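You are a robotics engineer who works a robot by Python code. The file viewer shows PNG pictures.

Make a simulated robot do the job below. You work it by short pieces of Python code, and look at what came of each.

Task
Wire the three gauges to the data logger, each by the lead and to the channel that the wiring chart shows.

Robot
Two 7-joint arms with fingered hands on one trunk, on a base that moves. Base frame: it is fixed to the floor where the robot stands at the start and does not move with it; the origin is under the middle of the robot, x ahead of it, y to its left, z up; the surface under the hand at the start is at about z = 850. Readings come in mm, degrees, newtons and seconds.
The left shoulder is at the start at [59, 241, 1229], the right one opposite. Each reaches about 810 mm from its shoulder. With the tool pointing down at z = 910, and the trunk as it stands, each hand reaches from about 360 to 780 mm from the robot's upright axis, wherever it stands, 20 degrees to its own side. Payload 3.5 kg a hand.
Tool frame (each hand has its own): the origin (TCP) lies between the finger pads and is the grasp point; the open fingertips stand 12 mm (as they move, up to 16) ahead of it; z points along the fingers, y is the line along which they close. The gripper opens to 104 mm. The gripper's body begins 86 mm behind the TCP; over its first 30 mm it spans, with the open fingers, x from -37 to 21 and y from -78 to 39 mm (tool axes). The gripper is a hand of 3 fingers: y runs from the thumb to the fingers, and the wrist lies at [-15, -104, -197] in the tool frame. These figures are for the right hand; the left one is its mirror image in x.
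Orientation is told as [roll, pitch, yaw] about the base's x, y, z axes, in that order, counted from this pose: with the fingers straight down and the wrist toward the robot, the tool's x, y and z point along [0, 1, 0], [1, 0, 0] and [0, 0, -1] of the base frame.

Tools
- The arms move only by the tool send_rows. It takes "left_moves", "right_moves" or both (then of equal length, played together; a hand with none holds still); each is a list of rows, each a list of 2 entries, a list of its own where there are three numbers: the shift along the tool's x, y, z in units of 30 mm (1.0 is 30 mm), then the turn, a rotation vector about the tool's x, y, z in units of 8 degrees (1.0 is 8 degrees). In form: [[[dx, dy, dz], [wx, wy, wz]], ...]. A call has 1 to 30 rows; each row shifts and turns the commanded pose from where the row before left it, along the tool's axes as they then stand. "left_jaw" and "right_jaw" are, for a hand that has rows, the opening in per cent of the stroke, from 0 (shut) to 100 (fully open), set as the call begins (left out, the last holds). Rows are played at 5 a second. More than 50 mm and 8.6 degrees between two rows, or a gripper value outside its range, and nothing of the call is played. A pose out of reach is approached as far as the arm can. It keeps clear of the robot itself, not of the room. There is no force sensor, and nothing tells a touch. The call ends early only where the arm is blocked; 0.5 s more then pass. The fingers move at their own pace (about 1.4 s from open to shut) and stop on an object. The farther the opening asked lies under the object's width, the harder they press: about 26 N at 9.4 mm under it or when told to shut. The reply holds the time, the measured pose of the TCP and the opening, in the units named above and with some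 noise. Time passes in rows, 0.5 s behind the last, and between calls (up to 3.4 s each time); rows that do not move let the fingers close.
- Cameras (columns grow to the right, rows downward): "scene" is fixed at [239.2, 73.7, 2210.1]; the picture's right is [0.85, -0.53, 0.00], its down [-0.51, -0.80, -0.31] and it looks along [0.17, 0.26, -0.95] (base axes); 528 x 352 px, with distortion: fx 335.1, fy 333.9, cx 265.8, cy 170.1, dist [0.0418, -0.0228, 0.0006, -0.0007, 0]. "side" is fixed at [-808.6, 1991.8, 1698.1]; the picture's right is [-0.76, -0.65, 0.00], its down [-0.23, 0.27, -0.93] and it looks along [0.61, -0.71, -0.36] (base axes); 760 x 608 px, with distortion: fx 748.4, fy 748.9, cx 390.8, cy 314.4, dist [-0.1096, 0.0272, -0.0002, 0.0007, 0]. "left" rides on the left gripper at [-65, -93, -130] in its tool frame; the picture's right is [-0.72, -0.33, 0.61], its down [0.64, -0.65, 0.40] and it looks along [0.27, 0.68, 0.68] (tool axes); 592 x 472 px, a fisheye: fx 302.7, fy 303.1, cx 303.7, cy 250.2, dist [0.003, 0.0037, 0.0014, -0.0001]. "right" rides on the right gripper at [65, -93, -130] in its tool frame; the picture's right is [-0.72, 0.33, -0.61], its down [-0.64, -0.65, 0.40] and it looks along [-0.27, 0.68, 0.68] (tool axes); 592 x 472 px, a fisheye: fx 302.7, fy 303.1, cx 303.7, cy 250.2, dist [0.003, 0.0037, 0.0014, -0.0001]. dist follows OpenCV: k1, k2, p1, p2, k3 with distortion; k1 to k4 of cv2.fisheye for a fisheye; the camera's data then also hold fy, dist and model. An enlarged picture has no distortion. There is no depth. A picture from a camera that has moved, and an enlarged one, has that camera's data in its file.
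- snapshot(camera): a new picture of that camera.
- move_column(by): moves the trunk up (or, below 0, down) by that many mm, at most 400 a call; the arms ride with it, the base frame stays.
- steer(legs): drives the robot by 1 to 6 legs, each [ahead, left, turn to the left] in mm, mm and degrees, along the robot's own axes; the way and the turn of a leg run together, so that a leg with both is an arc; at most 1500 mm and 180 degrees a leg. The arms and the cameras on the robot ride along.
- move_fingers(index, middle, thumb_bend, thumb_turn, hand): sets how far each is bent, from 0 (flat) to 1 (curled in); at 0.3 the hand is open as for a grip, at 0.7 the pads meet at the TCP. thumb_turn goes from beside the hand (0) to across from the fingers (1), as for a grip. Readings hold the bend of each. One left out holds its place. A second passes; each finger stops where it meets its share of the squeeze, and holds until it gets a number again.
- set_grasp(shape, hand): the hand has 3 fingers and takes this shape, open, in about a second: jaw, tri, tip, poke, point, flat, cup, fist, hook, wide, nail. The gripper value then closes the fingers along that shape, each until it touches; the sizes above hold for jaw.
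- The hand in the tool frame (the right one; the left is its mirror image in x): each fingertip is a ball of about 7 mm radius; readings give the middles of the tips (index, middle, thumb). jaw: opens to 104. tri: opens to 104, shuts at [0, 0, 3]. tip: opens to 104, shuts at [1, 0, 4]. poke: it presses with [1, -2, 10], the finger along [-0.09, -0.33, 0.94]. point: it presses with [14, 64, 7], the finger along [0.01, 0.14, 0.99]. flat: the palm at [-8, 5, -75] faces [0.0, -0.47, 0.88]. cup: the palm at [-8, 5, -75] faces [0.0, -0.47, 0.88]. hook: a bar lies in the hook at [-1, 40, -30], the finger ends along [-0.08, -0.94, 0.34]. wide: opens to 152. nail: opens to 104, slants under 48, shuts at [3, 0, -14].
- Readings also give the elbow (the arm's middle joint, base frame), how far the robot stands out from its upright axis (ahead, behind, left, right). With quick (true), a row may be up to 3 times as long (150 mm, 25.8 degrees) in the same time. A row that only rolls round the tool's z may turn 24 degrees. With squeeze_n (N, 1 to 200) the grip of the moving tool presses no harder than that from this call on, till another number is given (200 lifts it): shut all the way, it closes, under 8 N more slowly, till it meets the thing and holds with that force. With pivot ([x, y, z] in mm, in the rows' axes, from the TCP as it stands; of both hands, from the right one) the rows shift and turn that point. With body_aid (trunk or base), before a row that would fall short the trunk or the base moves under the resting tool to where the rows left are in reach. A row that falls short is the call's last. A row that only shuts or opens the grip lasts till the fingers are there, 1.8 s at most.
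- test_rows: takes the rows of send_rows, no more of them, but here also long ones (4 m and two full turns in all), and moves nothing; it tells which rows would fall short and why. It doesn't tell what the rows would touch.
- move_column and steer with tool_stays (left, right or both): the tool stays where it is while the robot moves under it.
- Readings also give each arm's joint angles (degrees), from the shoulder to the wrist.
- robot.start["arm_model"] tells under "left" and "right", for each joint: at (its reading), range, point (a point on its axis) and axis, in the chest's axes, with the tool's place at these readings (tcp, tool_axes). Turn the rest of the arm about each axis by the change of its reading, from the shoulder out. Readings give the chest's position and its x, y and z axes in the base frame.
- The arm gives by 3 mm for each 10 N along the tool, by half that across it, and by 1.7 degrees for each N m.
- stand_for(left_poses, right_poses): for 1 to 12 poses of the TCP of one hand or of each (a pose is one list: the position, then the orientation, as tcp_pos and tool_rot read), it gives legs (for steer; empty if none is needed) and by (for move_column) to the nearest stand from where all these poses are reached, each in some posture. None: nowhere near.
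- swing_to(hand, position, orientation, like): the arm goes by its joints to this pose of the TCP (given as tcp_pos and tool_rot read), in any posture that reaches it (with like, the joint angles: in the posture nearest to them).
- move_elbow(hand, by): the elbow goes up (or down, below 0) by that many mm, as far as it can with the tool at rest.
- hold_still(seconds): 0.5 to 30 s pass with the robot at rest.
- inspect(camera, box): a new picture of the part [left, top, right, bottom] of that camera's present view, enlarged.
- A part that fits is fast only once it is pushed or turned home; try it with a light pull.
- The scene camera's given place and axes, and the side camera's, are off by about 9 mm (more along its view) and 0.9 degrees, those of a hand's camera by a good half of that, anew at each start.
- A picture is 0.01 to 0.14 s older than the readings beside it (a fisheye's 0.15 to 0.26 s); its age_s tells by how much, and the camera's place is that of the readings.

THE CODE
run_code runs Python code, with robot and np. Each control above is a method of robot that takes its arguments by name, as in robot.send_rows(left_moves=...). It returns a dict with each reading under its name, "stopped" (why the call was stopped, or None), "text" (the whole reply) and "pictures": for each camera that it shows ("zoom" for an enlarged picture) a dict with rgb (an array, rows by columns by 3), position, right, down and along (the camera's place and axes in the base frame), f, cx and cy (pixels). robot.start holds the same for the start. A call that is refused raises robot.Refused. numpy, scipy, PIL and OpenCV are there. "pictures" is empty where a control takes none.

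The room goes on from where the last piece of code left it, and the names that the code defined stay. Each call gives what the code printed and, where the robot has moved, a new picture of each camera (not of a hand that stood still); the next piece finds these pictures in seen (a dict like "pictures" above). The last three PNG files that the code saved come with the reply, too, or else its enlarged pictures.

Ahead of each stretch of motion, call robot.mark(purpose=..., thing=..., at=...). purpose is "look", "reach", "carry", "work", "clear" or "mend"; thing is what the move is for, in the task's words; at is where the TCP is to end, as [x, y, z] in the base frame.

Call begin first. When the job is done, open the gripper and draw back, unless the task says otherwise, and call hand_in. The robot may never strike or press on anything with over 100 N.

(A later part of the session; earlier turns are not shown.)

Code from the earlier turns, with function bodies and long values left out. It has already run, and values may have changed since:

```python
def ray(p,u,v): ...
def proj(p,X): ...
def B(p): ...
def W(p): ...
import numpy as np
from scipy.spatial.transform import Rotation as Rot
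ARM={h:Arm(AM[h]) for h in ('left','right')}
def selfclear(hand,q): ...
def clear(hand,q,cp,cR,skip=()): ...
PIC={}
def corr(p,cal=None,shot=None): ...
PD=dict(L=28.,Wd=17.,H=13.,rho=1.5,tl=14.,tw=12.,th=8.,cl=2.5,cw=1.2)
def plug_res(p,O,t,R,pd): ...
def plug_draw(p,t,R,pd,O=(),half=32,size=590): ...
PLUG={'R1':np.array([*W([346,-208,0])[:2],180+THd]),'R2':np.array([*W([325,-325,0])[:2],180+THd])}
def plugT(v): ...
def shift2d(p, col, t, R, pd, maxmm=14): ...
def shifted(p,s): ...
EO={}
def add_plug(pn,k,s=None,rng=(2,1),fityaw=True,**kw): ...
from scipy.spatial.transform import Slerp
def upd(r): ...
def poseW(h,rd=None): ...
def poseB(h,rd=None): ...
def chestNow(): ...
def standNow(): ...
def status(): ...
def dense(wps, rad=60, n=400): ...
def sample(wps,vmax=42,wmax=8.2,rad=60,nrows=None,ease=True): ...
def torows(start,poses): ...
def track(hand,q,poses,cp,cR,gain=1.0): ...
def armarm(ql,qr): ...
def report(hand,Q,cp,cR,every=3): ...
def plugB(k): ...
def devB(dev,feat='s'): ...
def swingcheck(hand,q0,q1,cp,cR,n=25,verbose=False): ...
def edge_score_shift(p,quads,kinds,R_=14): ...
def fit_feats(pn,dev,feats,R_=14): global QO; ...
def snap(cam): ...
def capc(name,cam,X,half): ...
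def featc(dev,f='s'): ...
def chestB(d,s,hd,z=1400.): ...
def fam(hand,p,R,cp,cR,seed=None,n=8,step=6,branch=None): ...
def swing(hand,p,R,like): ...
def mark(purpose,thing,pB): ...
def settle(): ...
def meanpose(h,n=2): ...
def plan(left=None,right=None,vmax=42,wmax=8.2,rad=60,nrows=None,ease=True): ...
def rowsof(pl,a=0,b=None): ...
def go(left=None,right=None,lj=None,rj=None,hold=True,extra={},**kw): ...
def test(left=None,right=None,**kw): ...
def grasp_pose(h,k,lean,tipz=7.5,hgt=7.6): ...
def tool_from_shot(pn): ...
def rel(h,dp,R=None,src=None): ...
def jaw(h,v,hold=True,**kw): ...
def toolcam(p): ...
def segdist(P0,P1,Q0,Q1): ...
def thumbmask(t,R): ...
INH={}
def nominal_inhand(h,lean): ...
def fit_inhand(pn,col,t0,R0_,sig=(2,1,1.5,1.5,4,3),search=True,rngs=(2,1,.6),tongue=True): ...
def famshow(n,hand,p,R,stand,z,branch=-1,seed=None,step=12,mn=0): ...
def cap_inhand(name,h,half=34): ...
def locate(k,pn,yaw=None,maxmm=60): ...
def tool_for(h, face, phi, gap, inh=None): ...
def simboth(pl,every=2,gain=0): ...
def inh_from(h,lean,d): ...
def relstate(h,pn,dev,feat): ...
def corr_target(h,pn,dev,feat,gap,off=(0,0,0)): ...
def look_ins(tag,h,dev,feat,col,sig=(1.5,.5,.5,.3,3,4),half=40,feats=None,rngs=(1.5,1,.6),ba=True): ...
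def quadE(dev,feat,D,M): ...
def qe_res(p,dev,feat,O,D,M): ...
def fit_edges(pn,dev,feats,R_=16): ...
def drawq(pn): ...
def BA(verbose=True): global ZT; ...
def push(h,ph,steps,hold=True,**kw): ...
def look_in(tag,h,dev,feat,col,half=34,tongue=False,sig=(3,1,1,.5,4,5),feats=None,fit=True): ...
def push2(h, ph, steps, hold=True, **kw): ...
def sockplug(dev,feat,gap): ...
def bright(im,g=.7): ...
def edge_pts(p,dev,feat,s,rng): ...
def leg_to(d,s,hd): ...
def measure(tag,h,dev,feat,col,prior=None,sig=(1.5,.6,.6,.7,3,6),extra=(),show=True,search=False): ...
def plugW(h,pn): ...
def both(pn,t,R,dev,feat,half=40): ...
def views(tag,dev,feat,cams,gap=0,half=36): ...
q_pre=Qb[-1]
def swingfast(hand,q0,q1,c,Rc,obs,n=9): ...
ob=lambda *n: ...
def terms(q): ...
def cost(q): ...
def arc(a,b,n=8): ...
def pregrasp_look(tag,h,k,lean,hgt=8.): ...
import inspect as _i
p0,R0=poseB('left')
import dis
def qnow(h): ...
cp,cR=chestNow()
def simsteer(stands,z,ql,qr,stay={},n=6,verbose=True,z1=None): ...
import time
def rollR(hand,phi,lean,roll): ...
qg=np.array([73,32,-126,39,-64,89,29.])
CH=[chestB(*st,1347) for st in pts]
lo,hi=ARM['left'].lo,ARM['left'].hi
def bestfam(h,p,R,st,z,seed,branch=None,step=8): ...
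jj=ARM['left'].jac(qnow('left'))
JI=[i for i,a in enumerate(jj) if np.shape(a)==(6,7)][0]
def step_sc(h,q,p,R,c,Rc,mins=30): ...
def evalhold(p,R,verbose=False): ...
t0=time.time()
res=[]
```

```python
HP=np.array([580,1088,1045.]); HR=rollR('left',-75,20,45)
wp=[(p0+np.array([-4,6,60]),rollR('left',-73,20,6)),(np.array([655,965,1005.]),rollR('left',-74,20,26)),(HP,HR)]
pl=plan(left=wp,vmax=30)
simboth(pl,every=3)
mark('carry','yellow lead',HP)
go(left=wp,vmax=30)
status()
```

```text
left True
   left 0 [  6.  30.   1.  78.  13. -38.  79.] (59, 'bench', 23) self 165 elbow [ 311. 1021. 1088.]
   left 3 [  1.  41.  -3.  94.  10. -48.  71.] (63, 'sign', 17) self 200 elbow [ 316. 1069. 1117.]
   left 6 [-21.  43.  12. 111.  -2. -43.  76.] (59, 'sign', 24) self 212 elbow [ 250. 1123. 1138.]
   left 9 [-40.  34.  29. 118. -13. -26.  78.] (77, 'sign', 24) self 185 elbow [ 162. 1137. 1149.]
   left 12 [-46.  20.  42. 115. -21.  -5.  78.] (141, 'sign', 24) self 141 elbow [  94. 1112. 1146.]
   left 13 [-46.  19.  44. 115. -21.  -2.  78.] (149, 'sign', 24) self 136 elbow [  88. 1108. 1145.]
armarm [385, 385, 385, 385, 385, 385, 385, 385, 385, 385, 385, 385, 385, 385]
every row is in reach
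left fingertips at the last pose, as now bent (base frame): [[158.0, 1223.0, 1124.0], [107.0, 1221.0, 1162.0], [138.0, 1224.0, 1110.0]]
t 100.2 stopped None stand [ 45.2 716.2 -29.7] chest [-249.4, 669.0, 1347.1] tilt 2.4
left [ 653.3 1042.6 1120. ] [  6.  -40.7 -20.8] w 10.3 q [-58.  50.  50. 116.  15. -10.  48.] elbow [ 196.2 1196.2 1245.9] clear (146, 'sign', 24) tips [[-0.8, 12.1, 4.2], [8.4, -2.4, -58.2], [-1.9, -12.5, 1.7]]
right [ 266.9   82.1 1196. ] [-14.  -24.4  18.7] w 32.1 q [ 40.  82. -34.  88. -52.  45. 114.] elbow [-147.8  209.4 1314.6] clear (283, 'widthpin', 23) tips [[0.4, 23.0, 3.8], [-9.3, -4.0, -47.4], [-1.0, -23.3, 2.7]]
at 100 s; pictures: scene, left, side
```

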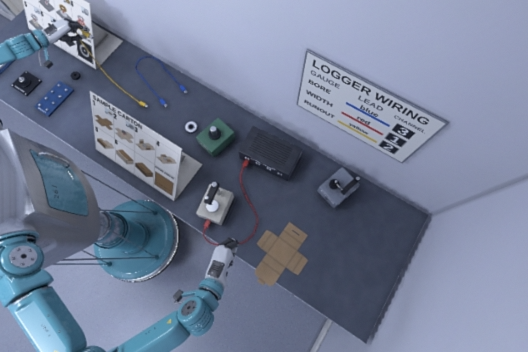

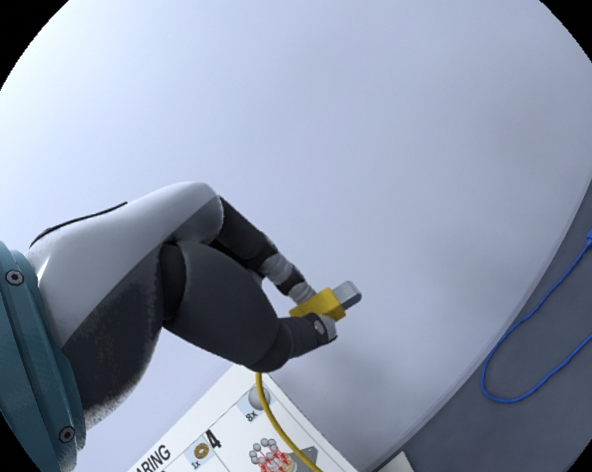

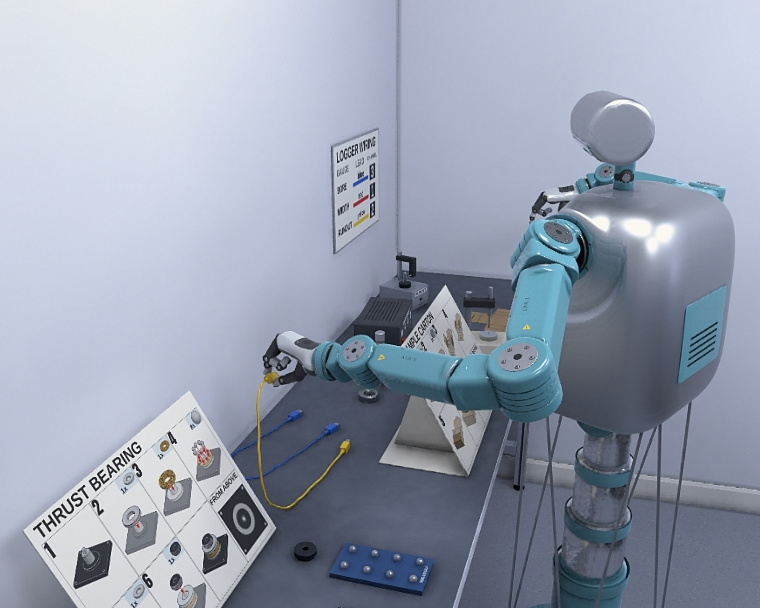

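```python
import types,builtins
def gl(co):
    s_={i.argval for i in dis.get_instructions(co) if i.opname in('LOAD_GLOBAL','LOAD_NAME')}
    for k in co.co_consts:
        if isinstance(k,types.CodeType): s_|=gl(k)
    return s_
used={}
for k_,f_ in list(globals().items()):
    fs=[f_] if isinstance(f_,types.FunctionType) else ([v for v in vars(f_).values() if isinstance(v,types.FunctionType)] if k_=='Arm' else [])
    for g_ in fs:
        if g_.__globals__ is globals():
            for n_ in gl(g_.__code__):
                if n_ in globals() and not callable(globals()[n_]) and not isinstance(globals()[n_],types.ModuleType):
                    used.setdefault(n_,[]).append(k_)
for n_,v in used.items(): print(n_,v[:8])
print(R0)
```

```text
robot ['zoom', 'cap', 'snap', 'swing', 'mark', 'settle', 'go', 'test']
TH ['B', 'W']
AM ['fk_chest']
R0 ['rpy2R', 'R2rpy', 'evalhold']
ARM ['spheres', 'options', 'show', 'track', 'armarm', 'report', 'fam', 'swingcheck']
OBS ['clear', 'swingcheck', 'ob']
PIC ['cap', 'sheet', 'addq', 'showq', 'BA', 'add_plug', 'fit_feats', 'tool_from_shot']
SZ ['cap']
QO ['addq', 'showq', 'BA', 'fit_feats']
PO ['addp', 'BA']
SHOT ['corr', 'BA']
CAL ['corr', 'BA', 'toolcam']
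DIM ['BA', 'devB', 'fit_feats', 'featc', 'fit_edges', 'drawq', 'sockplug', '_edge_pts0']
PP ['BA']
PT ['BA']
DIM0 ['BA']
PLUG ['BA', 'add_plug', 'plugB', 'locate', 'pregrasp_look']
ZT ['BA', 'plugT', 'grasp_pose']
DEV ['BA', 'devB', 'fit_feats', 'featc', 'fit_edges', 'drawq', 'sockplug', '_edge_pts0']
PD ['BA', 'plugT', 'add_plug', 'fit_inhand', 'locate', 'relstate', 'both', 'views']
SHOTSIG ['BA']
EO ['BA', 'add_plug', 'pregrasp_look']
QE ['BA', 'fit_edges', 'drawq']
COL ['add_plug', 'locate']
RD ['upd', 'poseW', 'chestNow', 'standNow', 'status', 'simboth', 'push', 'push2']
LOG ['upd', 'meanpose']
RW ['poseB', 'chestNow', 'swing', 'tool_from_shot', 'plugW']
THd ['standNow', 'plugB', 'devB', 'locate']
cp ['terms', 'evalhold']
A ['terms']
RB ['terms']
o2 ['terms']
o1 ['terms']
q_pre ['terms', 'cost', 'evalhold']
q_ret ['terms', 'cost']
cR ['terms', 'evalhold']
cB ['terms']
sweep ['terms']
PINCH ['grasp_pose', 'nominal_inhand']
MT ['tool_from_shot', 'toolcam']
ZERO ['jaw']
THUMB ['thumbmask']
INH ['cap_inhand', 'tool_for', 'relstate', 'look_ins', 'look_in', 'measure', 'plugW']
TORSO ['swingfast']
CH ['evalhold']
qg ['evalhold']
p0 ['evalhold']
hi ['evalhold']
lo ['evalhold']
JI ['step_sc']
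[[-0.3  1.   0.1]
 [ 0.9  0.3 -0.3]
 [-0.3  0.  -0.9]]
at 100 s; pictures: none, as the robot has not moved
```

```python
R0=np.array([[0,1,0],[1,0,0],[0,0,-1.]])
_R00=R0.copy()
def rpy2R(rpy): return Rot.from_euler('xyz',rpy,degrees=True).as_matrix()@_R00
def R2rpy(R): return Rot.from_matrix(R@_R00.T).as_euler('xyz',degrees=True)
cp,cR=chestNow()
for h in ('left','right'):
    pb,Rb=poseB(h); pf,Rf=ARM[h].fk(qnow(h))[:2]
    print(h,pb,cp+cR@pf,np.degrees(Rot.from_matrix((cR@Rf).T@Rb).magnitude()))
print(poseB('left')[1])
_GUARD={k:(globals()[k].copy() if hasattr(globals()[k],'copy') else globals()[k]) for k in ['TH','THd','RW','ZT','PINCH']}
print(_GUARD)
p=capc('y2s','side',W(np.array([620,830,857.])),70)
p=capc('y2c','scene',W(np.array([620,830,857.])),70)
```

```text
left [ 653.3 1042.6 1120. ] [ 654.7 1041.3 1119.3] 0.18786739548854045
right [ 266.9   82.1 1196. ] [ 267.2   82.4 1196.7] 0.1455112702606346
[[ 0.3  0.7  0.6]
 [ 1.  -0.3 -0.1]
 [ 0.1  0.7 -0.8]]
{'TH': np.float64(0.4415683007545654), 'THd': np.float64(25.3), 'RW': array([[ 0.9, -0.4,  0. ],
       [ 0.4,  0.9,  0. ],
       [ 0. ,  0. ,  1. ]]), 'ZT': 850.2587854446454, 'PINCH': 15.0}
at 104 s; pictures: 365_zoom.png, 367_zoom.png
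```

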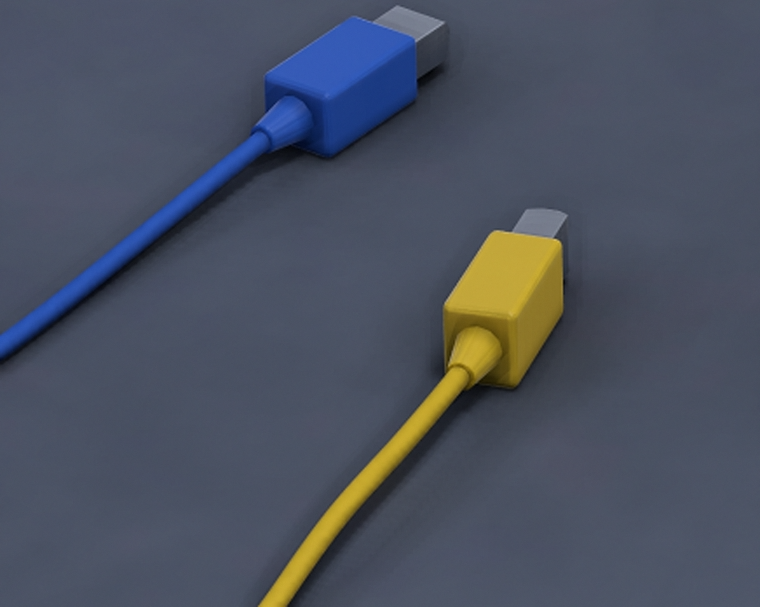

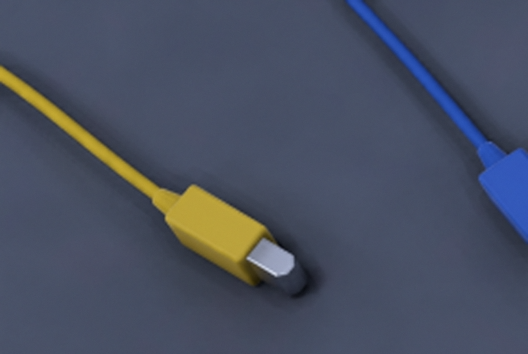

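```python
pa=capc('ycs','side',W(np.array([630,980,980.])),260)
pb_=capc('ycc','scene',W(np.array([630,980,960.])),260)
pi_=cap_inhand('y1b','left')
```

```text
at 105 s; pictures: 369_zoom.png, 371_zoom.png, 373_zoom.png
```

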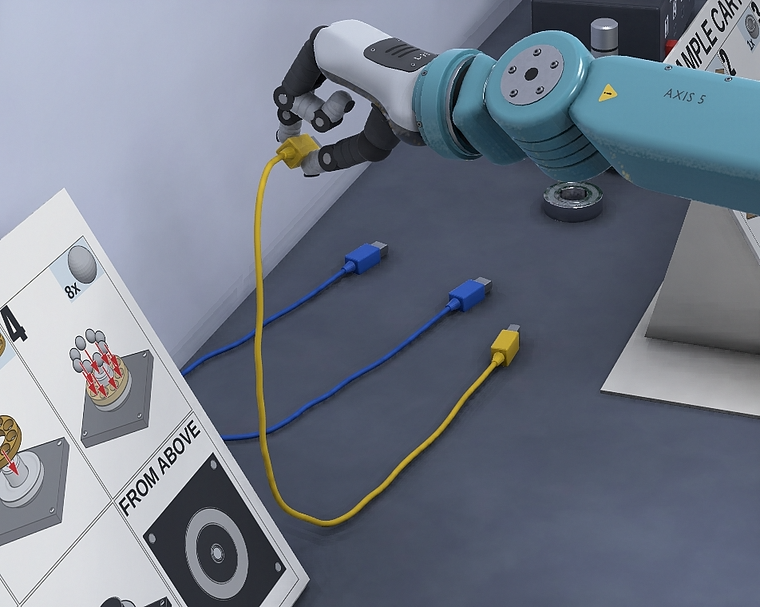

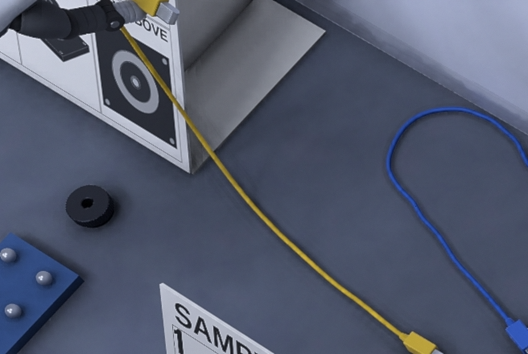

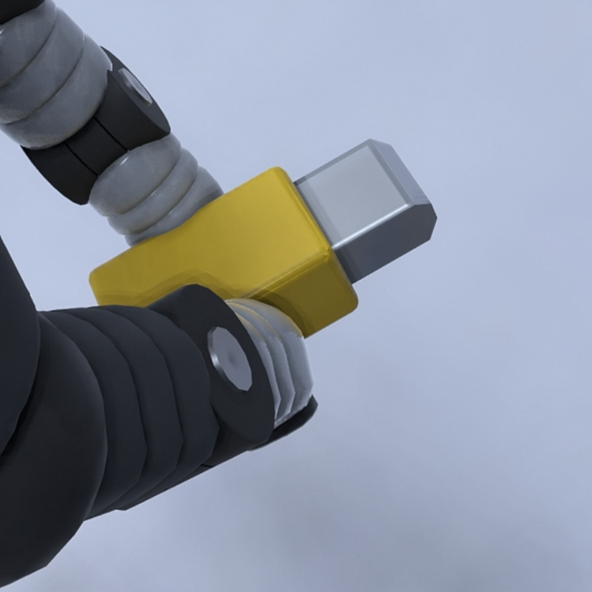

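```python
best=None
for pit in (0,-8,-16,-24):
    t_,R_=inh_from('left',20,[-0.35,-1.6,-1.6+(-pit)*0.26,0,pit,-3])
    rr=fit_inhand('y1b','yellow',t_,R_,sig=(2,1,2,2,8,4),search=True)
from PIL import Image
Image.fromarray(rr[2]).save('fit.png')
def ymask(p):
    im=p['rgb'].astype(float); return (im[...,0]>im[...,2]+35)&(im[...,1]>im[...,2]+20)
# cable: side-camera points -> match with scene mask
cs=[(497,362),(470,392),(440,432),(405,462),(370,500),(335,522),(300,516),(275,490),(263,440),(258,340),(260,290),(257,220),(264,178),(280,155)]
m=ymask(pb_)
from scipy.ndimage import distance_transform_edt as edt
D=edt(~m)
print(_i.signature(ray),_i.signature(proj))
for u,v in cs:
    o_=pa['position']; dr=pa['along']+(u-pa['cx'])/pa['f']*pa['right']+(v-pa['cy'])/pa['f']*pa['down']
    ts=np.linspace(1200,2200,2000); X=o_+ts[:,None]*dr
    Y=X-pb_['position']; zz=Y@pb_['along']; uu=Y@pb_['right']/zz*pb_['f']+pb_['cx']; vv=Y@pb_['down']/zz*pb_['f']+pb_['cy']
    okk=(uu>0)&(uu<527)&(vv>0)&(vv<351)&(X[:,2]>835)
    if not okk.any(): continue
    dd=np.where(okk,D[np.clip(vv.astype(int),0,351),np.clip(uu.astype(int),0,527)],99)
    ii=np.where(dd<=dd.min()+0.1)[0]; print((u,v),B(X[int(np.median(ii))]),dd.min())
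```

```text
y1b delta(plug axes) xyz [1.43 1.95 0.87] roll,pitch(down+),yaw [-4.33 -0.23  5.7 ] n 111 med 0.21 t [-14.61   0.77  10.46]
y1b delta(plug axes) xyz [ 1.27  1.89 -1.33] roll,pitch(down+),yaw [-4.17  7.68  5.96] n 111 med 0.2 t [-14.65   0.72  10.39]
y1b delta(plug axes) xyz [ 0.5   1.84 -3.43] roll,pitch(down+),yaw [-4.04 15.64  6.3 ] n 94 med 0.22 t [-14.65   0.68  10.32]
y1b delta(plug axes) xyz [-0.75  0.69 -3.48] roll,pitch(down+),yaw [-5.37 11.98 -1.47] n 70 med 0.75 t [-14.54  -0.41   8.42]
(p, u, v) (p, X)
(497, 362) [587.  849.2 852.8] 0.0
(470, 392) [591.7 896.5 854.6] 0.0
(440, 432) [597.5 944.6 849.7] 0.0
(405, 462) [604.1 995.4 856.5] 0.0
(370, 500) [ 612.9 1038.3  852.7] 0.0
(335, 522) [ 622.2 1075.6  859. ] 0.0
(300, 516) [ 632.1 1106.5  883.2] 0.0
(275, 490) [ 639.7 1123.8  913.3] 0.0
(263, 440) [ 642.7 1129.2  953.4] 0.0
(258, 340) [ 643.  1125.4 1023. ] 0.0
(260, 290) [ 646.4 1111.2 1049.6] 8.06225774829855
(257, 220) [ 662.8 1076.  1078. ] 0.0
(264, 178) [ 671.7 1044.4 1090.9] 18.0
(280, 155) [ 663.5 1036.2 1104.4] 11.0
at 105 s; pictures: fit.png
```

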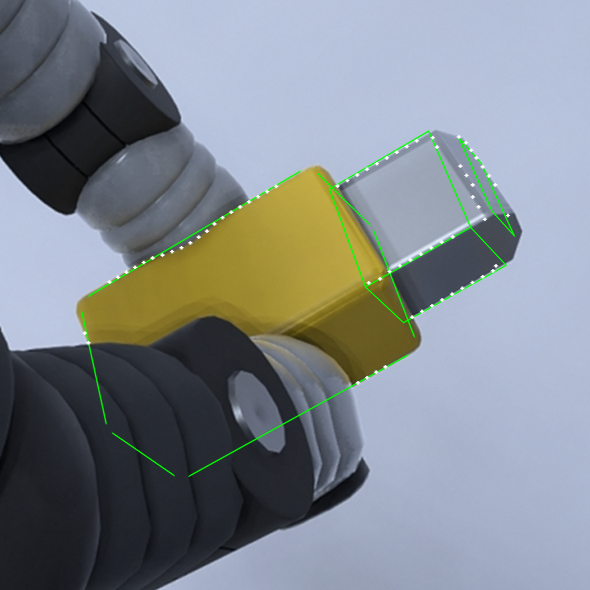

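```python
t_,R_=inh_from('left',20,[1.1,0.3,-0.8,-4,0,2.7]); rr=fit_inhand('y1b','yellow',t_,R_,search=False); INH['left']=(rr[0],rr[1])
pS,RS=poseB('left'); cp,cR=chestNow()
loL,hiL=ARM['left'].lo,ARM['left'].hi
def evalhold(p,R,verbose=False,mid=None):
    poses=[]
    a=(pS,RS)
    for b in ([mid] if mid else [])+[(p,R)]:
        sl=Slerp([0,1],Rot.from_matrix([a[1],b[1]]))
        for t in (0.2,0.4,0.6,0.8,1): poses.append((a[0]*(1-t)+b[0]*t,sl(t).as_matrix()))
        a=b
    Q,ok=track('left',qnow('left'),poses,cp,cR,gain=0)
    if not ok: return None
    q=np.array(Q[-1]); mar=np.min(np.minimum(np.array(Q)-loL,hiL-np.array(Q))[2:]); cl=clear('left',q,cp,cR)[0]; sc=999
    if verbose: print(np.round(q))
    for c,Rc in CH[1:]:
        q,ok=step_sc('left',q,p,R,c,Rc)
        if verbose: print(ok,np.round(q),round(selfclear('left',q)),clear('left',q,c,Rc))
        if not ok: return None
        mar=min(mar,np.min(np.minimum(q-loL,hiL-q))); sc=min(sc,selfclear('left',q))
    cl=min(cl,clear('left',q,c,Rc)[0])
    aa=(armarm(q,qnow('right')),armarm(q,q_pre),armarm(q,qg))
    return mar,cl,aa,q,sc
t0=time.time(); res=[]
for d in (540,580):
  for s in (1060,1090):
    for z in (1020,1070):
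      for phi in (-105,-90,-75):
        for roll in (-10,5,20):
            e=evalhold(np.array([d,s,z],float),rollR('left',phi,20,roll))
            if e: res.append((d,s,z,phi,roll,e))
print(time.time()-t0,len(res))
for r_ in sorted(res,key=lambda r:-min(r[5][0]*8,r[5][1],min(r[5][2])))[:30]:
    print(r_[:5],round(r_[5][0]),r_[5][1],np.round(r_[5][2]),np.round(r_[5][3]),round(r_[5][4]))
```

```text
y1b delta(plug axes) xyz [ 0.03  0.16 -0.21] roll,pitch(down+),yaw [-1.18  0.33  0.33] n 94 med 0.27 t [-14.46   0.95  10.71]
6.641002655029297 26
(580, 1060, 1020, -75, 20) 10 128 [194. 131.  95.] [ 52. -11. -76.  69.   3. -46.  72.] 32
(580, 1090, 1020, -105, 20) 9 137 [203. 146. 109.] [ 55.  -8. -63.  54.  68. -34.  -9.] 48
(540, 1090, 1020, -105, 20) 7 172 [225. 160. 133.] [ 52.   0. -67.  71.  59. -35.   5.] 64
(540, 1060, 1020, -75, 20) 6 135 [219. 148. 120.] [ 46.  -5. -74.  82.  -1. -53.  70.] 31
(580, 1090, 1020, -75, 20) 6 154 [214. 157. 120.] [ 49.  -8. -70.  70.   4. -45.  64.] 33
(580, 1060, 1070, -75, 20) 4 139 [171. 112.  91.] [ 52. -12. -68.  75.   5. -54.  64.] 32
(540, 1090, 1020, -75, 20) 1 164 [237. 172. 142.] [ 43.  -3. -68.  84.   1. -51.  62.] 34
(580, 1060, 1020, -105, 20) 0 139 [184. 119.  85.] [  83.  -12. -121.   54.  164.   -3.  -43.] 72
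(540, 1060, 1070, -90, 20) 0 180 [191. 129. 112.] [ 45.  -5. -61.  85.  21. -50.  38.] 36
(540, 1060, 1020, -90, 5) 0 168 [209. 139. 113.] [ 50. -10. -61.  70.  32. -56.  34.] 32
(540, 1090, 1020, -75, 5) 0 171 [235. 172. 143.] [ 48.  -8. -62.  76.  18. -61.  53.] 33
(580, 1090, 1020, -75, 5) 0 139 [213. 156. 121.] [ 53. -15. -61.  61.  21. -55.  49.] 31
(540, 1090, 1020, -90, 5) 0 165 [227. 163. 137.] [ 50.  -7. -59.  71.  35. -56.  30.] 41
(540, 1090, 1070, -90, 20) 0 207 [211. 151. 134.] [ 44.  -3. -57.  86.  25. -50.  32.] 41
(540, 1060, 1020, -90, 20) 0 171 [213. 142. 116.] [ 43.  -4. -64.  79.  19. -42.  39.] 32
(540, 1060, 1020, -75, 5) 0 142 [216. 147. 121.] [ 51. -10. -69.  75.  19. -61.  61.] 35
(540, 1060, 1070, -105, 20) 0 199 [185. 123. 108.] [ 52.  -3. -62.  77.  49. -44.  14.] 55
(540, 1060, 1070, -75, 20) 0 146 [197. 135. 117.] [ 48.  -6. -69.  88.   3. -60.  65.] 35
(540, 1090, 1020, -90, 20) 0 182 [231. 167. 137.] [ 41.  -3. -59.  80.  24. -42.  30.] 35
(540, 1090, 1070, -75, 20) 0 173 [217. 157. 139.] [ 44.  -4. -63.  90.   4. -59.  57.] 35
(580, 1060, 1020, -90, 20) 0 149 [189. 125.  90.] [ 50. -10. -66.  65.  25. -35.  37.] 31
(580, 1060, 1020, -75, 5) 0 142 [192. 132.  96.] [ 55. -17. -67.  59.  22. -54.  56.] 32
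(580, 1060, 1070, -90, 20) 0 172 [165. 106.  86.] [ 49. -11. -59.  72.  25. -45.  33.] 30
(580, 1090, 1020, -90, 20) 0 146 [209. 151. 114.] [ 48.  -8. -60.  66.  29. -36.  28.] 33
(580, 1090, 1070, -90, 20) 0 172 [186. 130. 111.] [ 51.  -7. -59.  72.  30. -44.  31.] 43
(580, 1090, 1070, -75, 20) 0 167 [192. 136. 117.] [ 49.  -9. -63.  77.   7. -53.  56.] 32
at 105 s; pictures: none, as the robot has not moved
```

```python
res=[]
for d in (560,590):
  for s in (1060,1090):
    for z in (1000,1045):
      for phi in (-90,-75):
        for roll in (30,45):
            e=evalhold(np.array([d,s,z],float),rollR('left',phi,20,roll))
            if e: res.append((d,s,z,phi,roll,e))
for r_ in sorted(res,key=lambda r:-min(r[5][0]*8,r[5][1],min(r[5][2])))[:14]:
    print(r_[:5],round(r_[5][0]),r_[5][1],np.round(r_[5][2]),np.round(r_[5][3]),round(r_[5][4]))
HP=np.array([570,1075,1030.]); HR=rollR('left',-80,20,40)
print(evalhold(HP,HR,True))
```

```text
(560, 1090, 1000, -75, 45) 18 150 [243. 174. 134.] [ 43.  -2. -83.  71. -52. -37. 110.] 31
(560, 1090, 1045, -75, 45) 15 153 [222. 157. 129.] [ 41.  -1. -75.  81. -41. -37.  93.] 33
(590, 1090, 1000, -75, 45) 16 150 [226. 162. 119.] [ 49.  -7. -89.  61. -52. -36. 120.] 31
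(590, 1090, 1000, -75, 30) 15 145 [221. 161. 119.] [ 48.  -8. -77.  65. -16. -35.  84.] 31
(590, 1090, 1045, -75, 45) 18 150 [204. 145. 113.] [ 47.  -5. -79.  71. -42. -36. 101.] 30
(560, 1060, 1000, -75, 45) 17 120 [226. 151. 112.] [ 47.  -6. -93.  69. -48. -44. 116.] 30
(560, 1060, 1000, -75, 30) 15 125 [220. 148. 112.] [ 47.  -6. -82.  74. -19. -43.  88.] 30
(590, 1090, 1000, -90, 45) 13 145 [225. 162. 115.] [ 37.  -8. -58.  57.   3.   0.  35.] 6
(560, 1060, 1045, -75, 45) 18 124 [204. 133. 106.] [ 46.  -4. -84.  79. -41. -44. 100.] 32
(560, 1060, 1000, -90, 45) 13 160 [224. 150. 109.] [ 42.  -2. -77.  68. -59. -16. 113.] 30
(560, 1090, 1000, -75, 30) 12 155 [237. 172. 134.] [ 43.  -3. -74.  76. -17. -39.  78.] 31
(590, 1060, 1000, -75, 30) 12 123 [203. 136.  95.] [ 53. -11. -86.  63. -17. -38.  94.] 31
(560, 1060, 1045, -75, 30) 12 130 [197. 133. 104.] [ 46.  -6. -75.  81. -13. -48.  77.] 31
(590, 1060, 1000, -90, 45) 15 148 [206. 137.  90.] [ 49.  -7. -84.  56. -72. -17. 135.] 31
[-51.  24.  42. 114.  13.  -1.  49.]
True [-41.  27.  33. 117.  10.  -8.  47.] 164 (151, 'sign', 24)
True [-30.  29.  22. 118.   7. -15.  44.] 166 (151, 'sign', 24)
True [-18.  28.  10. 117.   4. -20.  42.] 161 (151, 'sign', 24)
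True [ -6.  26.  -2. 114.   1. -24.  39.] 146 (151, 'sign', 24)
True [  4.  20. -13. 108.  -1. -26.  37.] 122 (151, 'sign', 24)
True [ 10.  14. -21. 104.  -3. -27.  34.] 89 (151, 'sign', 24)
True [ 14.   8. -28.  99.  -5. -27.  32.] 51 (151, 'sign', 24)
True [ 21.   4. -40.  93. -13. -27.  43.] 32 (151, 'sign', 24)
True [ 31.   2. -57.  85. -23. -29.  64.] 33 (151, 'sign', 24)
True [ 42.  -3. -74.  76. -30. -31.  84.] 30 (151, 'sign', 24)
(np.float64(13.442365711008009), 151, (209.70722968623375, 145.9055025047727, 109.76254655871864), array([ 42.2,  -3.3, -73.9,  75.5, -29.9, -30.7,  84.5]), 30.0157202979167)
at 105 s; pictures: none, as the robot has not moved
```

```python
def leg_between(a,b):
    th=np.radians(b[2]-a[2]); h=np.radians(a[2]); D=np.array([b[0]-a[0],b[1]-a[1]],float)
    loc=np.array([np.cos(h)*D[0]+np.sin(h)*D[1],-np.sin(h)*D[0]+np.cos(h)*D[1]])
    if abs(th)<1e-6: v=loc
    else:
        V=np.array([[np.sin(th),-(1-np.cos(th))],[1-np.cos(th),np.sin(th)]])/th; v=np.linalg.solve(V,loc)
    return [float(v[0]),float(v[1]),float(b[2]-a[2])]
print(leg_between(standNow(),(40,843,3)),leg_to(40,843,3))
HP=np.array([570,1080,1030.]); HR=rollR('left',-76,20,42)
wp=[(HP,HR)]
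simboth(plan(left=wp,vmax=30),every=3)
mark('carry','yellow lead',HP)
go(left=wp,vmax=30,hold=False)
status()
```

```text
[-34.812746797877246, 123.8691578362714, 32.7] [-34.81274679787724, 123.86915783627141, 32.7]
left True
   left 0 [-56.  46.  49. 116.  14.  -9.  48.] (144, 'sign', 24) self 229 elbow [ 179. 1189. 1230.]
   left 3 [-48.  25.  43. 116.  10.  -5.  48.] (143, 'sign', 24) self 158 elbow [ 103. 1131. 1162.]
   left 5 [-47.  19.  42. 115.   9.  -3.  48.] (144, 'sign', 24) self 134 elbow [  83. 1108. 1148.]
armarm [385, 385, 385, 385, 385, 385]
every row is in reach
left fingertips at the last pose, as now bent (base frame): [[66.0, 1227.0, 1035.0], [11.0, 1219.0, 1067.0], [51.0, 1214.0, 1020.0]]
t 106.6 stopped None stand [ 45.2 716.2 -29.7] chest [-249.5, 669.1, 1347.1] tilt 2.4
left [ 570.6 1078.9 1030.2] [-19.7 -42.2  13.6] w 9.8 q [-47.  19.  42. 115.  10.  -2.  47.] elbow [  83.2 1108.5 1144.7] clear (144, 'sign', 24) tips [[-0.6, 11.3, 3.9], [8.4, -2.4, -58.2], [-0.9, -12.6, 2.3]]
right [ 266.8   82.2 1196. ] [-14.  -24.4  18.7] w 32.1 q [ 40.  82. -34.  88. -52.  45. 114.] elbow [-147.8  209.4 1314.6] clear (282, 'widthpin', 23) tips [[0.4, 23.0, 3.8], [-9.3, -4.0, -47.4], [-1.0, -23.3, 2.7]]
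at 107 s; pictures: scene, left, side
```

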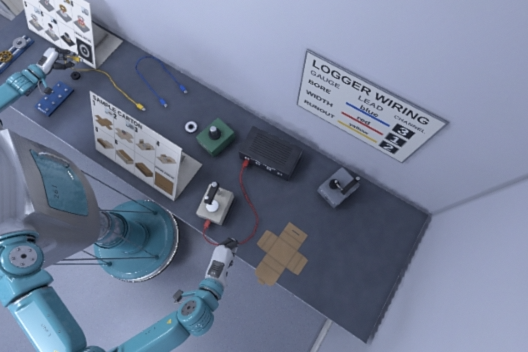

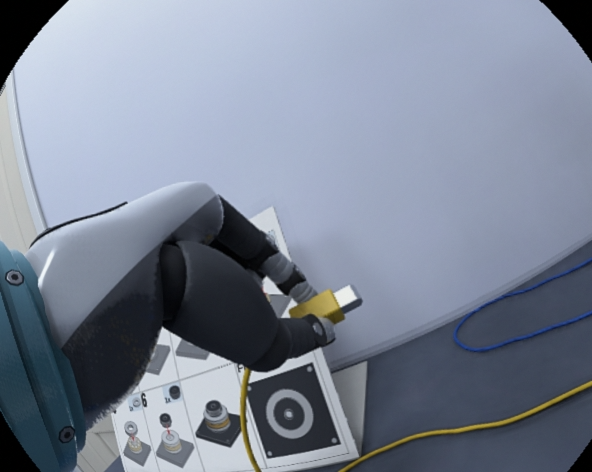

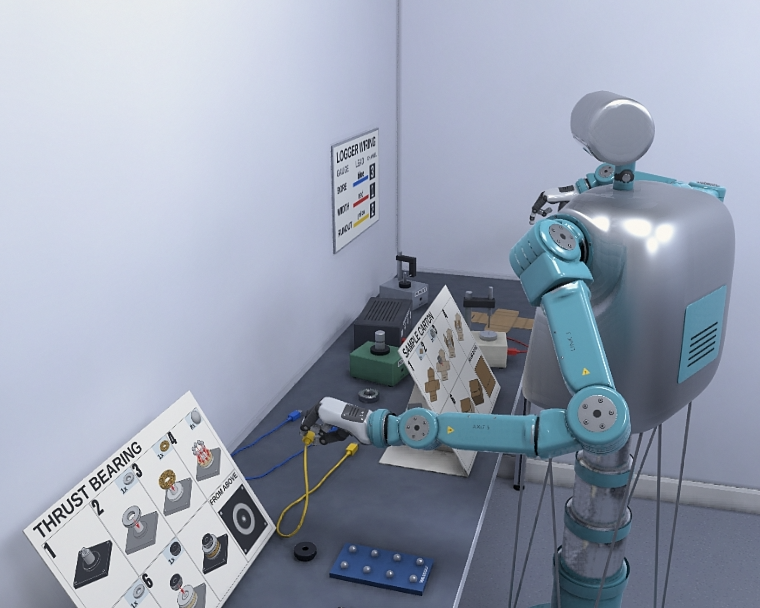

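```python
p=capc('y2s2','side',W(np.array([590,830,857.])),55)
p=capc('y2c2','scene',W(np.array([590,830,857.])),70)
p=capc('ycs2','side',W(np.array([600,1050,920.])),200)
print(PLUG['Y2'])
```

```text
[ 208.2 1003.2  -47.9]
at 107 s; pictures: 378_zoom.png, 380_zoom.png, 382_zoom.png
```

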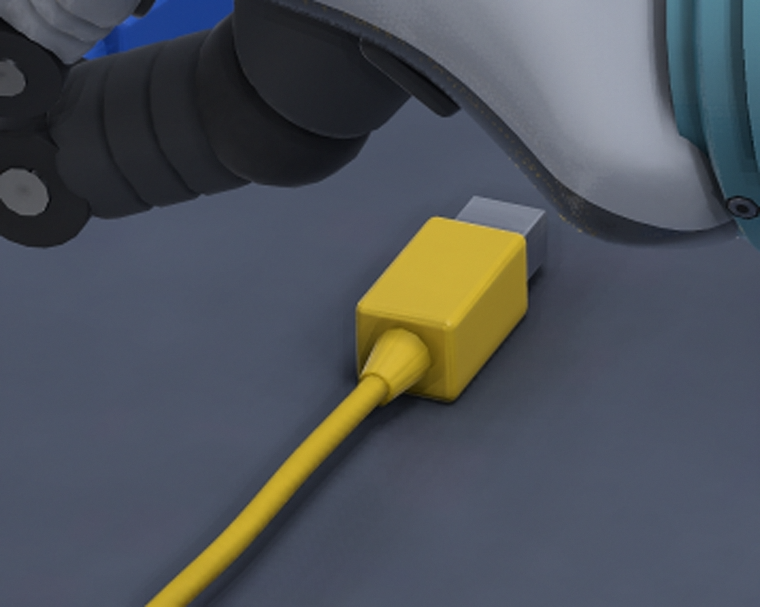

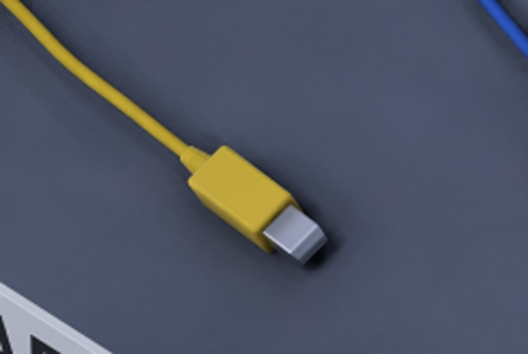

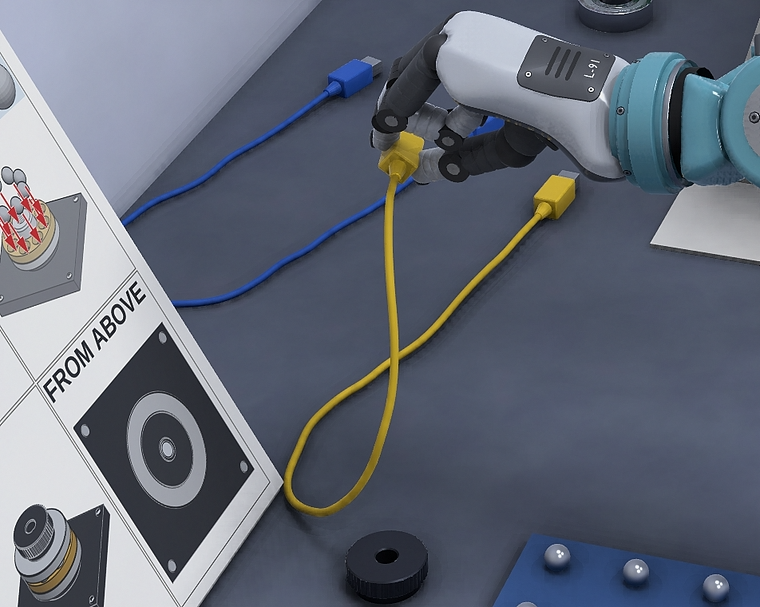

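```python
PLUG['Y2b']=PLUG['Y2'].copy()
print(plugB('Y2'))
print(locate('Y2b','y2c2'))
print(plugB('Y2b'))
a=add_plug('y2c2','Y2b'); b=add_plug('y2s2','Y2b')
BA(False)
print(plugB('Y2b'))
print(type(a),len(a) if hasattr(a,'__len__') else '')
```

```text
(array([617. , 818. , 857.1]), np.float64(-73.16235894283945))
None
(array([583.7, 820.5, 857.1]), np.float64(-73.16235894283945))
large res: [(('y2c2', 'Y2b'), 2.8)]
(array([579.6, 816.5, 857.4]), np.float64(-94.08595107320775))
<class 'numpy.ndarray'> 3
at 107 s; pictures: none, as the robot has not moved
```

```python
print(type(EO), list(EO.keys())[-4:] if hasattr(EO,'keys') else len(EO))
for it in range(2):
    a=add_plug('y2c2','Y2b'); b=add_plug('y2s2','Y2b'); BA(False); print(plugB('Y2b'))
print(a.shape,b.shape)
Image.fromarray(np.hstack([a,b]).astype(np.uint8)).save('fit.png') if a.ndim==3 else print(a,b)
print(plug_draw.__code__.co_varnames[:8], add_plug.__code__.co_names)
```

```text
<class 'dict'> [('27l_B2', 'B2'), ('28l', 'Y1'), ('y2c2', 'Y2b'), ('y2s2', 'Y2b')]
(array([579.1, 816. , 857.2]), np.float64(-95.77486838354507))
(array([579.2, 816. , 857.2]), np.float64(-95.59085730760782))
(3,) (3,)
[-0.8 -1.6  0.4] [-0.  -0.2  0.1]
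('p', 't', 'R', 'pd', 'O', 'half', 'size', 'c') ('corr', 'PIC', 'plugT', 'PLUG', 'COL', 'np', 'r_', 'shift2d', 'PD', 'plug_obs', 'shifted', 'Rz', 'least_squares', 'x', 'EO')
at 107 s; pictures: none, as the robot has not moved
```

```python
def showplug(k,names):
    ims=[]
    for n in names:
        t_,R_=plugT(PLUG[k]) if True else None
        ims.append(plug_draw(corr(PIC[n]),t_,R_,PD,size=450))
    Image.fromarray(np.hstack(ims)).save('fit.png')
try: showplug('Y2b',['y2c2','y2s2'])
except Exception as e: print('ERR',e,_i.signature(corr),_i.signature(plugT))
qg=np.array([73,32,-126,39,-64,89,29.])
for lean in (20,12):
  gp,gR=grasp_pose('right','Y2b',lean,4,8)
  for st in [(55,970,36),(55,1000,28),(55,940,28),(55,1000,20),(55,1030,36),(55,910,36),(55,950,45)]:
    for z in (1347,):
        o=bestfam('right',gp,gR,st,z,qg,branch=1)
        o=[x for x in o if x[2]>15]
        if not o: print(lean,st,z,'none'); continue
        for sg in (-1,1):
            oo=[x for x in o if np.sign(x[3][2])==sg]
            if not oo: continue
            b=max(oo,key=lambda x:min(x[0][0],x[1]*4))
            print(lean,st,z,len(oo),b[0],round(b[1]),round(b[2]),np.round(b[3]))
```

```text
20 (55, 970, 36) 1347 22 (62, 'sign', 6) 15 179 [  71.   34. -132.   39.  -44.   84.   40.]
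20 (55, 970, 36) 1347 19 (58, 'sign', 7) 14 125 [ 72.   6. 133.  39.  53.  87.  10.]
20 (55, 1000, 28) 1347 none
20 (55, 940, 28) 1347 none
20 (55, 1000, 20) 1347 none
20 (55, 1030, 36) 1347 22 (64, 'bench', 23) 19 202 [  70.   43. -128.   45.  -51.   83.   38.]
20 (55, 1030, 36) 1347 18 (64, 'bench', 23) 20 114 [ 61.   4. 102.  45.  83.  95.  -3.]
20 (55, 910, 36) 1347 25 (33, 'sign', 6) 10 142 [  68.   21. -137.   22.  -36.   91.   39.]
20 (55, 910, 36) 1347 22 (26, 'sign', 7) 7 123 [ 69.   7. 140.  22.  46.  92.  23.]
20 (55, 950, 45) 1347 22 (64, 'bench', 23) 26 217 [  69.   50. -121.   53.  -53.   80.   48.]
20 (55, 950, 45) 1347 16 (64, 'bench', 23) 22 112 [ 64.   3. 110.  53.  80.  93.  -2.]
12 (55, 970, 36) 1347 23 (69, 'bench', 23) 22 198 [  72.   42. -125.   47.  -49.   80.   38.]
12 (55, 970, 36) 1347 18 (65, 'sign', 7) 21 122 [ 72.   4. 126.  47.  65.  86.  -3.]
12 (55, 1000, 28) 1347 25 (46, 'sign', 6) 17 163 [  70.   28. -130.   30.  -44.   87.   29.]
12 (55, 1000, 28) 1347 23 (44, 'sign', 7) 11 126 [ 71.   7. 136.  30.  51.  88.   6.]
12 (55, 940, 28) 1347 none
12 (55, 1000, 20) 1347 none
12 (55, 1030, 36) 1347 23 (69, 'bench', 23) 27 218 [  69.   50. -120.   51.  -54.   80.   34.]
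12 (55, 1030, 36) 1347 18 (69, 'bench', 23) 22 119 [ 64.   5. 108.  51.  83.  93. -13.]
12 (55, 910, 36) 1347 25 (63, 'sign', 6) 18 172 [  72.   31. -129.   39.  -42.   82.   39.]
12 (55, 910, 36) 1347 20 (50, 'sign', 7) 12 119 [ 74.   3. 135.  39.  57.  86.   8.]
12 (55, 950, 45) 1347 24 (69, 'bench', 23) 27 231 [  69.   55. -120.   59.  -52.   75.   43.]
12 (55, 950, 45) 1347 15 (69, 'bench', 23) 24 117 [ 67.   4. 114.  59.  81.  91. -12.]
at 107 s; pictures: fit.png
```

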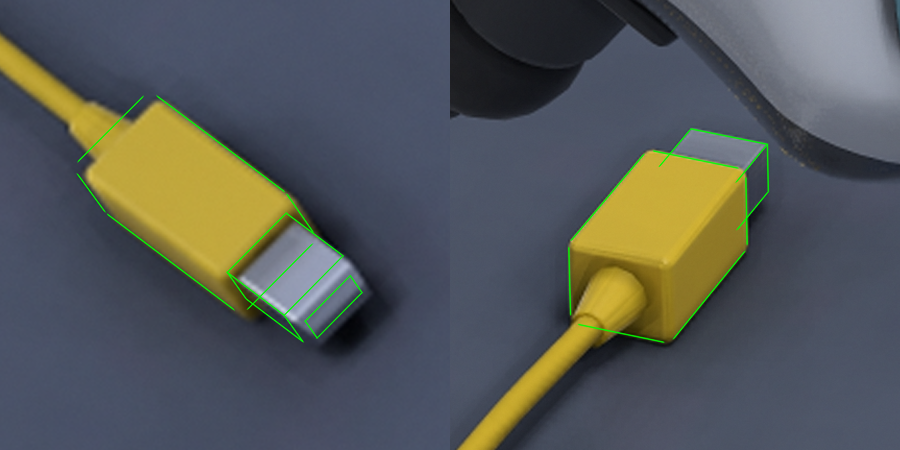

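```python
def simsteer(stands,z,ql,qr,stay={},n=6,verbose=True):
    pts=[]
    for a,b in zip(stands[:-1],stands[1:]): pts+=arc(a,b,n)[(1 if pts else 0):]
    q={'left':np.array(ql,float),'right':np.array(qr,float)}
    for i,st in enumerate(pts):
        c,Rc=chestB(st[0],st[1],st[2],z)
        line=f'{np.round(st)} '
        for h in ('left','right'):
            okk=True
            if h in stay: q[h],okk=step_sc(h,q[h],stay[h][0],stay[h][1],c,Rc)
            p=c+Rc@ARM[h].fk(q[h])[0]
            line+=f'| {h[0]} {"" if okk else "FAIL"} q{np.round(q[h]).astype(int).tolist()} tcp{np.round(p).astype(int).tolist()} {clear(h,q[h],c,Rc)[:2]} '
        line+=f'aa {armarm(q["left"],q["right"]):.0f}'
        if verbose: print(line)
    return q
SB=(54,980,37)
qq=simsteer([standNow(),(40,848,3.5),SB],1347,qnow('left'),qnow('right'),stay={'left':poseB('left')})
LEANY2=17
gp,gR=grasp_pose('right','Y2b',LEANY2,4,8)
c,Rc=chestB(*SB,1347)
pre=gp+np.array([0,10,130])
for q in fam('right',pre,gR,c,Rc,seed=q_pre,step=10,branch=1):
    q=np.array(q)
    if q[2]>0: continue
    Q,ok=track('right',q,[(pre*(1-t)+gp*t,gR) for t in np.linspace(0.2,1,5)],c,Rc,gain=0)
    print(np.round(q),clear('right',q,c,Rc)[:2],'->',ok,np.round(Q[-1]),clear('right',Q[-1],c,Rc),'aa',round(armarm(qq['left'],q)),round(armarm(qq['left'],Q[-1])),swingcheck('right',qnow('right'),q,c,Rc))
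```

```text
[ 45. 716. -30.] | l  q[-47, 19, 42, 115, 10, -2, 47] tcp[571, 1079, 1030] (144, 'sign') | r  q[40, 82, -34, 88, -52, 45, 114] tcp[269, 80, 1192] (281, 'widthpin') aa 385
[ 50. 742. -23.] | l  q[-38, 21, 33, 118, 7, -9, 44] tcp[571, 1079, 1030] (144, 'sign') | r  q[40, 82, -34, 88, -52, 45, 114] tcp[346, 136, 1192] (225, 'widthpin') aa 385
[ 52. 769. -16.] | l  q[-27, 22, 22, 119, 3, -15, 41] tcp[571, 1079, 1030] (144, 'sign') | r  q[40, 82, -34, 88, -52, 45, 114] tcp[416, 201, 1192] (190, 'widthpin') aa 385
[ 51. 796. -10.] | l  q[-17, 21, 11, 117, 0, -20, 38] tcp[571, 1079, 1030] (144, 'sign') | r  q[40, 82, -34, 88, -52, 45, 114] tcp[478, 274, 1192] (172, 'widthpin') aa 385
[ 47. 822.  -3.] | l  q[-7, 18, 0, 114, -3, -23, 35] tcp[570, 1079, 1030] (144, 'sign') | r  q[40, 82, -34, 88, -52, 45, 114] tcp[532, 353, 1192] (158, 'sign') aa 385
[ 40. 848.   4.] | l  q[2, 12, -10, 108, -6, -25, 33] tcp[570, 1079, 1030] (144, 'sign') | r  q[40, 82, -34, 88, -52, 45, 114] tcp[576, 438, 1192] (131, 'sign') aa 385
[ 49. 873.  10.] | l  q[7, 7, -18, 104, -9, -25, 30] tcp[571, 1079, 1030] (144, 'sign') | r  q[40, 82, -34, 88, -52, 45, 114] tcp[629, 529, 1192] (120, 'sign') aa 385
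[ 55. 900.  17.] | l  q[12, 5, -29, 99, -18, -26, 41] tcp[571, 1079, 1030] (144, 'sign') | r  q[40, 82, -34, 88, -52, 45, 114] tcp[671, 625, 1192] (134, 'sign') aa 385
[ 58. 926.  24.] | l  q[21, 5, -46, 92, -30, -29, 61] tcp[571, 1079, 1030] (144, 'sign') | r  q[40, 82, -34, 88, -52, 45, 114] tcp[702, 726, 1192] (117, 'wall') aa 352
[ 57. 953.  30.] | l  q[32, 2, -62, 84, -36, -33, 78] tcp[571, 1079, 1030] (144, 'sign') | r  q[40, 82, -34, 88, -52, 45, 114] tcp[720, 829, 1192] (95, 'wall') aa 273
[ 54. 980.  37.] | l  q[46, -5, -83, 75, -38, -39, 99] tcp[571, 1079, 1030] (144, 'sign') | r  q[40, 82, -34, 88, -52, 45, 114] tcp[727, 934, 1192] (84, 'wall') aa 203
[  92.   55. -125.   73.  -56.   91.   56.] (89, 'wall') -> True [  70.   41. -124.   45.  -52.   83.   41.] (66, 'bench', 23) aa 161 154 {'cl': (84, 'wall', 23), 'self': 233, 'tip': 98, 'dev': 81, 'sink': 10, 'len': 339}
[  88.   56. -118.   73.  -60.   93.   57.] (89, 'wall') -> True [  68.   42. -117.   45.  -56.   85.   42.] (60, 'sign', 6) aa 161 154 {'cl': (84, 'wall', 23), 'self': 235, 'tip': 98, 'dev': 72, 'sink': 7, 'len': 326}
[  84.   58. -110.   73.  -64.   96.   59.] (89, 'wall') -> True [  66.   43. -111.   45.  -61.   86.   43.] (53, 'sign', 6) aa 161 154 {'cl': (84, 'wall', 23), 'self': 237, 'tip': 98, 'dev': 65, 'sink': 5, 'len': 314}
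[  79.   58. -102.   73.  -67.   98.   60.] (89, 'wall') -> True [  63.   44. -104.   45.  -66.   88.   44.] (46, 'sign', 6) aa 161 154 {'cl': (84, 'wall', 23), 'self': 238, 'tip': 98, 'dev': 58, 'sink': 4, 'len': 305}
[ 74.  59. -95.  73. -70. 101.  61.] (89, 'wall') -> True [ 60.  44. -97.  45. -71.  90.  45.] (38, 'sign', 6) aa 161 154 {'cl': (84, 'wall', 23), 'self': 238, 'tip': 98, 'dev': 52, 'sink': 3, 'len': 298}
[ 69.  59. -87.  73. -74. 103.  62.] (89, 'wall') -> True [ 57.  44. -90.  45. -76.  92.  45.] (30, 'sign', 6) aa 161 154 {'cl': (84, 'wall', 23), 'self': 238, 'tip': 98, 'dev': 47, 'sink': 2, 'len': 292}
[ 65.  58. -79.  73. -77. 106.  62.] (85, 'sign') -> True [ 55.  44. -83.  45. -81.  95.  46.] (22, 'sign', 6) aa 161 154 {'cl': (84, 'wall', 23), 'self': 237, 'tip': 98, 'dev': 44, 'sink': 1, 'len': 288}
[ 60.  58. -72.  73. -80. 108.  63.] (73, 'sign') -> True [ 52.  44. -76.  45. -86.  97.  46.] (14, 'sign', 6) aa 161 154 {'cl': (73, 'sign', 6), 'self': 236, 'tip': 98, 'dev': 41, 'sink': 1, 'len': 284}
[ 55.  57. -64.  73. -84. 111.  63.] (61, 'sign') -> True [ 49.  43. -69.  45. -92.  99.  46.] (7, 'sign', 6) aa 161 154 {'cl': (61, 'sign', 6), 'self': 234, 'tip': 98, 'dev': 38, 'sink': 0, 'len': 282}
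[ 51.  55. -57.  73. -88. 114.  63.] (49, 'sign') -> True [ 47.  42. -62.  45. -97. 101.  46.] (-1, 'sign', 6) aa 161 154 {'cl': (49, 'sign', 6), 'self': 231, 'tip': 98, 'dev': 37, 'sink': 0, 'len': 280}
[  96.   53. -133.   73.  -52.   88.   54.] (89, 'wall') -> True [  72.   40. -130.   45.  -47.   81.   39.] (66, 'bench', 23) aa 161 154 {'cl': (84, 'wall', 23), 'self': 230, 'tip': 98, 'dev': 92, 'sink': 13, 'len': 356}
[ 100.   51. -140.   73.  -48.   85.   52.] (89, 'wall') -> True [  74.   39. -136.   45.  -42.   80.   38.] (66, 'bench', 23) aa 161 154 {'cl': (84, 'wall', 23), 'self': 226, 'tip': 98, 'dev': 104, 'sink': 17, 'len': 376}
[ 103.   48. -147.   73.  -43.   83.   49.] (89, 'wall') -> True [  76.   37. -141.   45.  -37.   79.   36.] (66, 'bench', 23) aa 161 154 {'cl': (84, 'wall', 23), 'self': 221, 'tip': 98, 'dev': 116, 'sink': 22, 'len': 399}
at 107 s; pictures: none, as the robot has not moved
```

```python
legs=[leg_between(standNow(),(40,848,3.5)),leg_between((40,848,3.5),SB)]
mark('reach','yellow lead',gp)
r=robot.steer(legs=legs,tool_stays='left'); upd(r)
print(r['text'][:600])
status()
```

```text
time: 114.5
left_tcp_pos: [58.4, 1216.8, 1029.6]
left_tool_rot: [-19.3, -42.2, 38.5]
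left_gripper_width: 9.9
left_shape: tip
left_bend: [0.66, 1.0, 0.65, 1.0]
left_fingertips: [[-0.6, 11.3, 3.9], [8.4, -2.4, -58.2], [-0.9, -12.6, 2.3]]
left_joint angles: [11.1, -2.5, -27.8, 95.6, -14.2, -24.3, 30.1]
left_elbow: [-408.4, 1073.7, 1054.2]
right_tcp_pos: [336.5, 895.0, 1195.8]
right_tool_rot: [-14.0, -24.3, 93.5]
right_gripper_width: 32.1
right_shape: tip
right_bend: [0.58, 0.93, 0.57, 1.0]
right_fingertips: [[0.4, 23.0, 3.8], [-9.3, -4.0, -47.4], [-1.0, -23.3, 2.7]]
right_joint angles: [40.4, 82.
t 114.5 stopped None stand [ 57.8 912.4  19.5] chest [-324.7, 859.9, 1347.6] tilt 1.7
left [ 572.8 1075.1 1029.6] [-19.3 -42.2  13.2] w 9.9 q [ 11.  -2. -28.  96. -14. -24.  30.] elbow [  89.6 1145.2 1054.2] clear (140, 'sign', 24) tips [[-0.6, 11.3, 3.9], [8.4, -2.4, -58.2], [-0.9, -12.6, 2.3]]
right [ 686.7  665.3 1195.8] [-14.  -24.3  68.2] w 32.1 q [ 40.  82. -34.  88. -52.  45. 114.] elbow [ 320.7  436.2 1316.4] clear (135, 'wall', 23) tips [[0.4, 23.0, 3.8], [-9.3, -4.0, -47.4], [-1.0, -23.3, 2.7]]
at 114 s; pictures: scene, right, left, side
```

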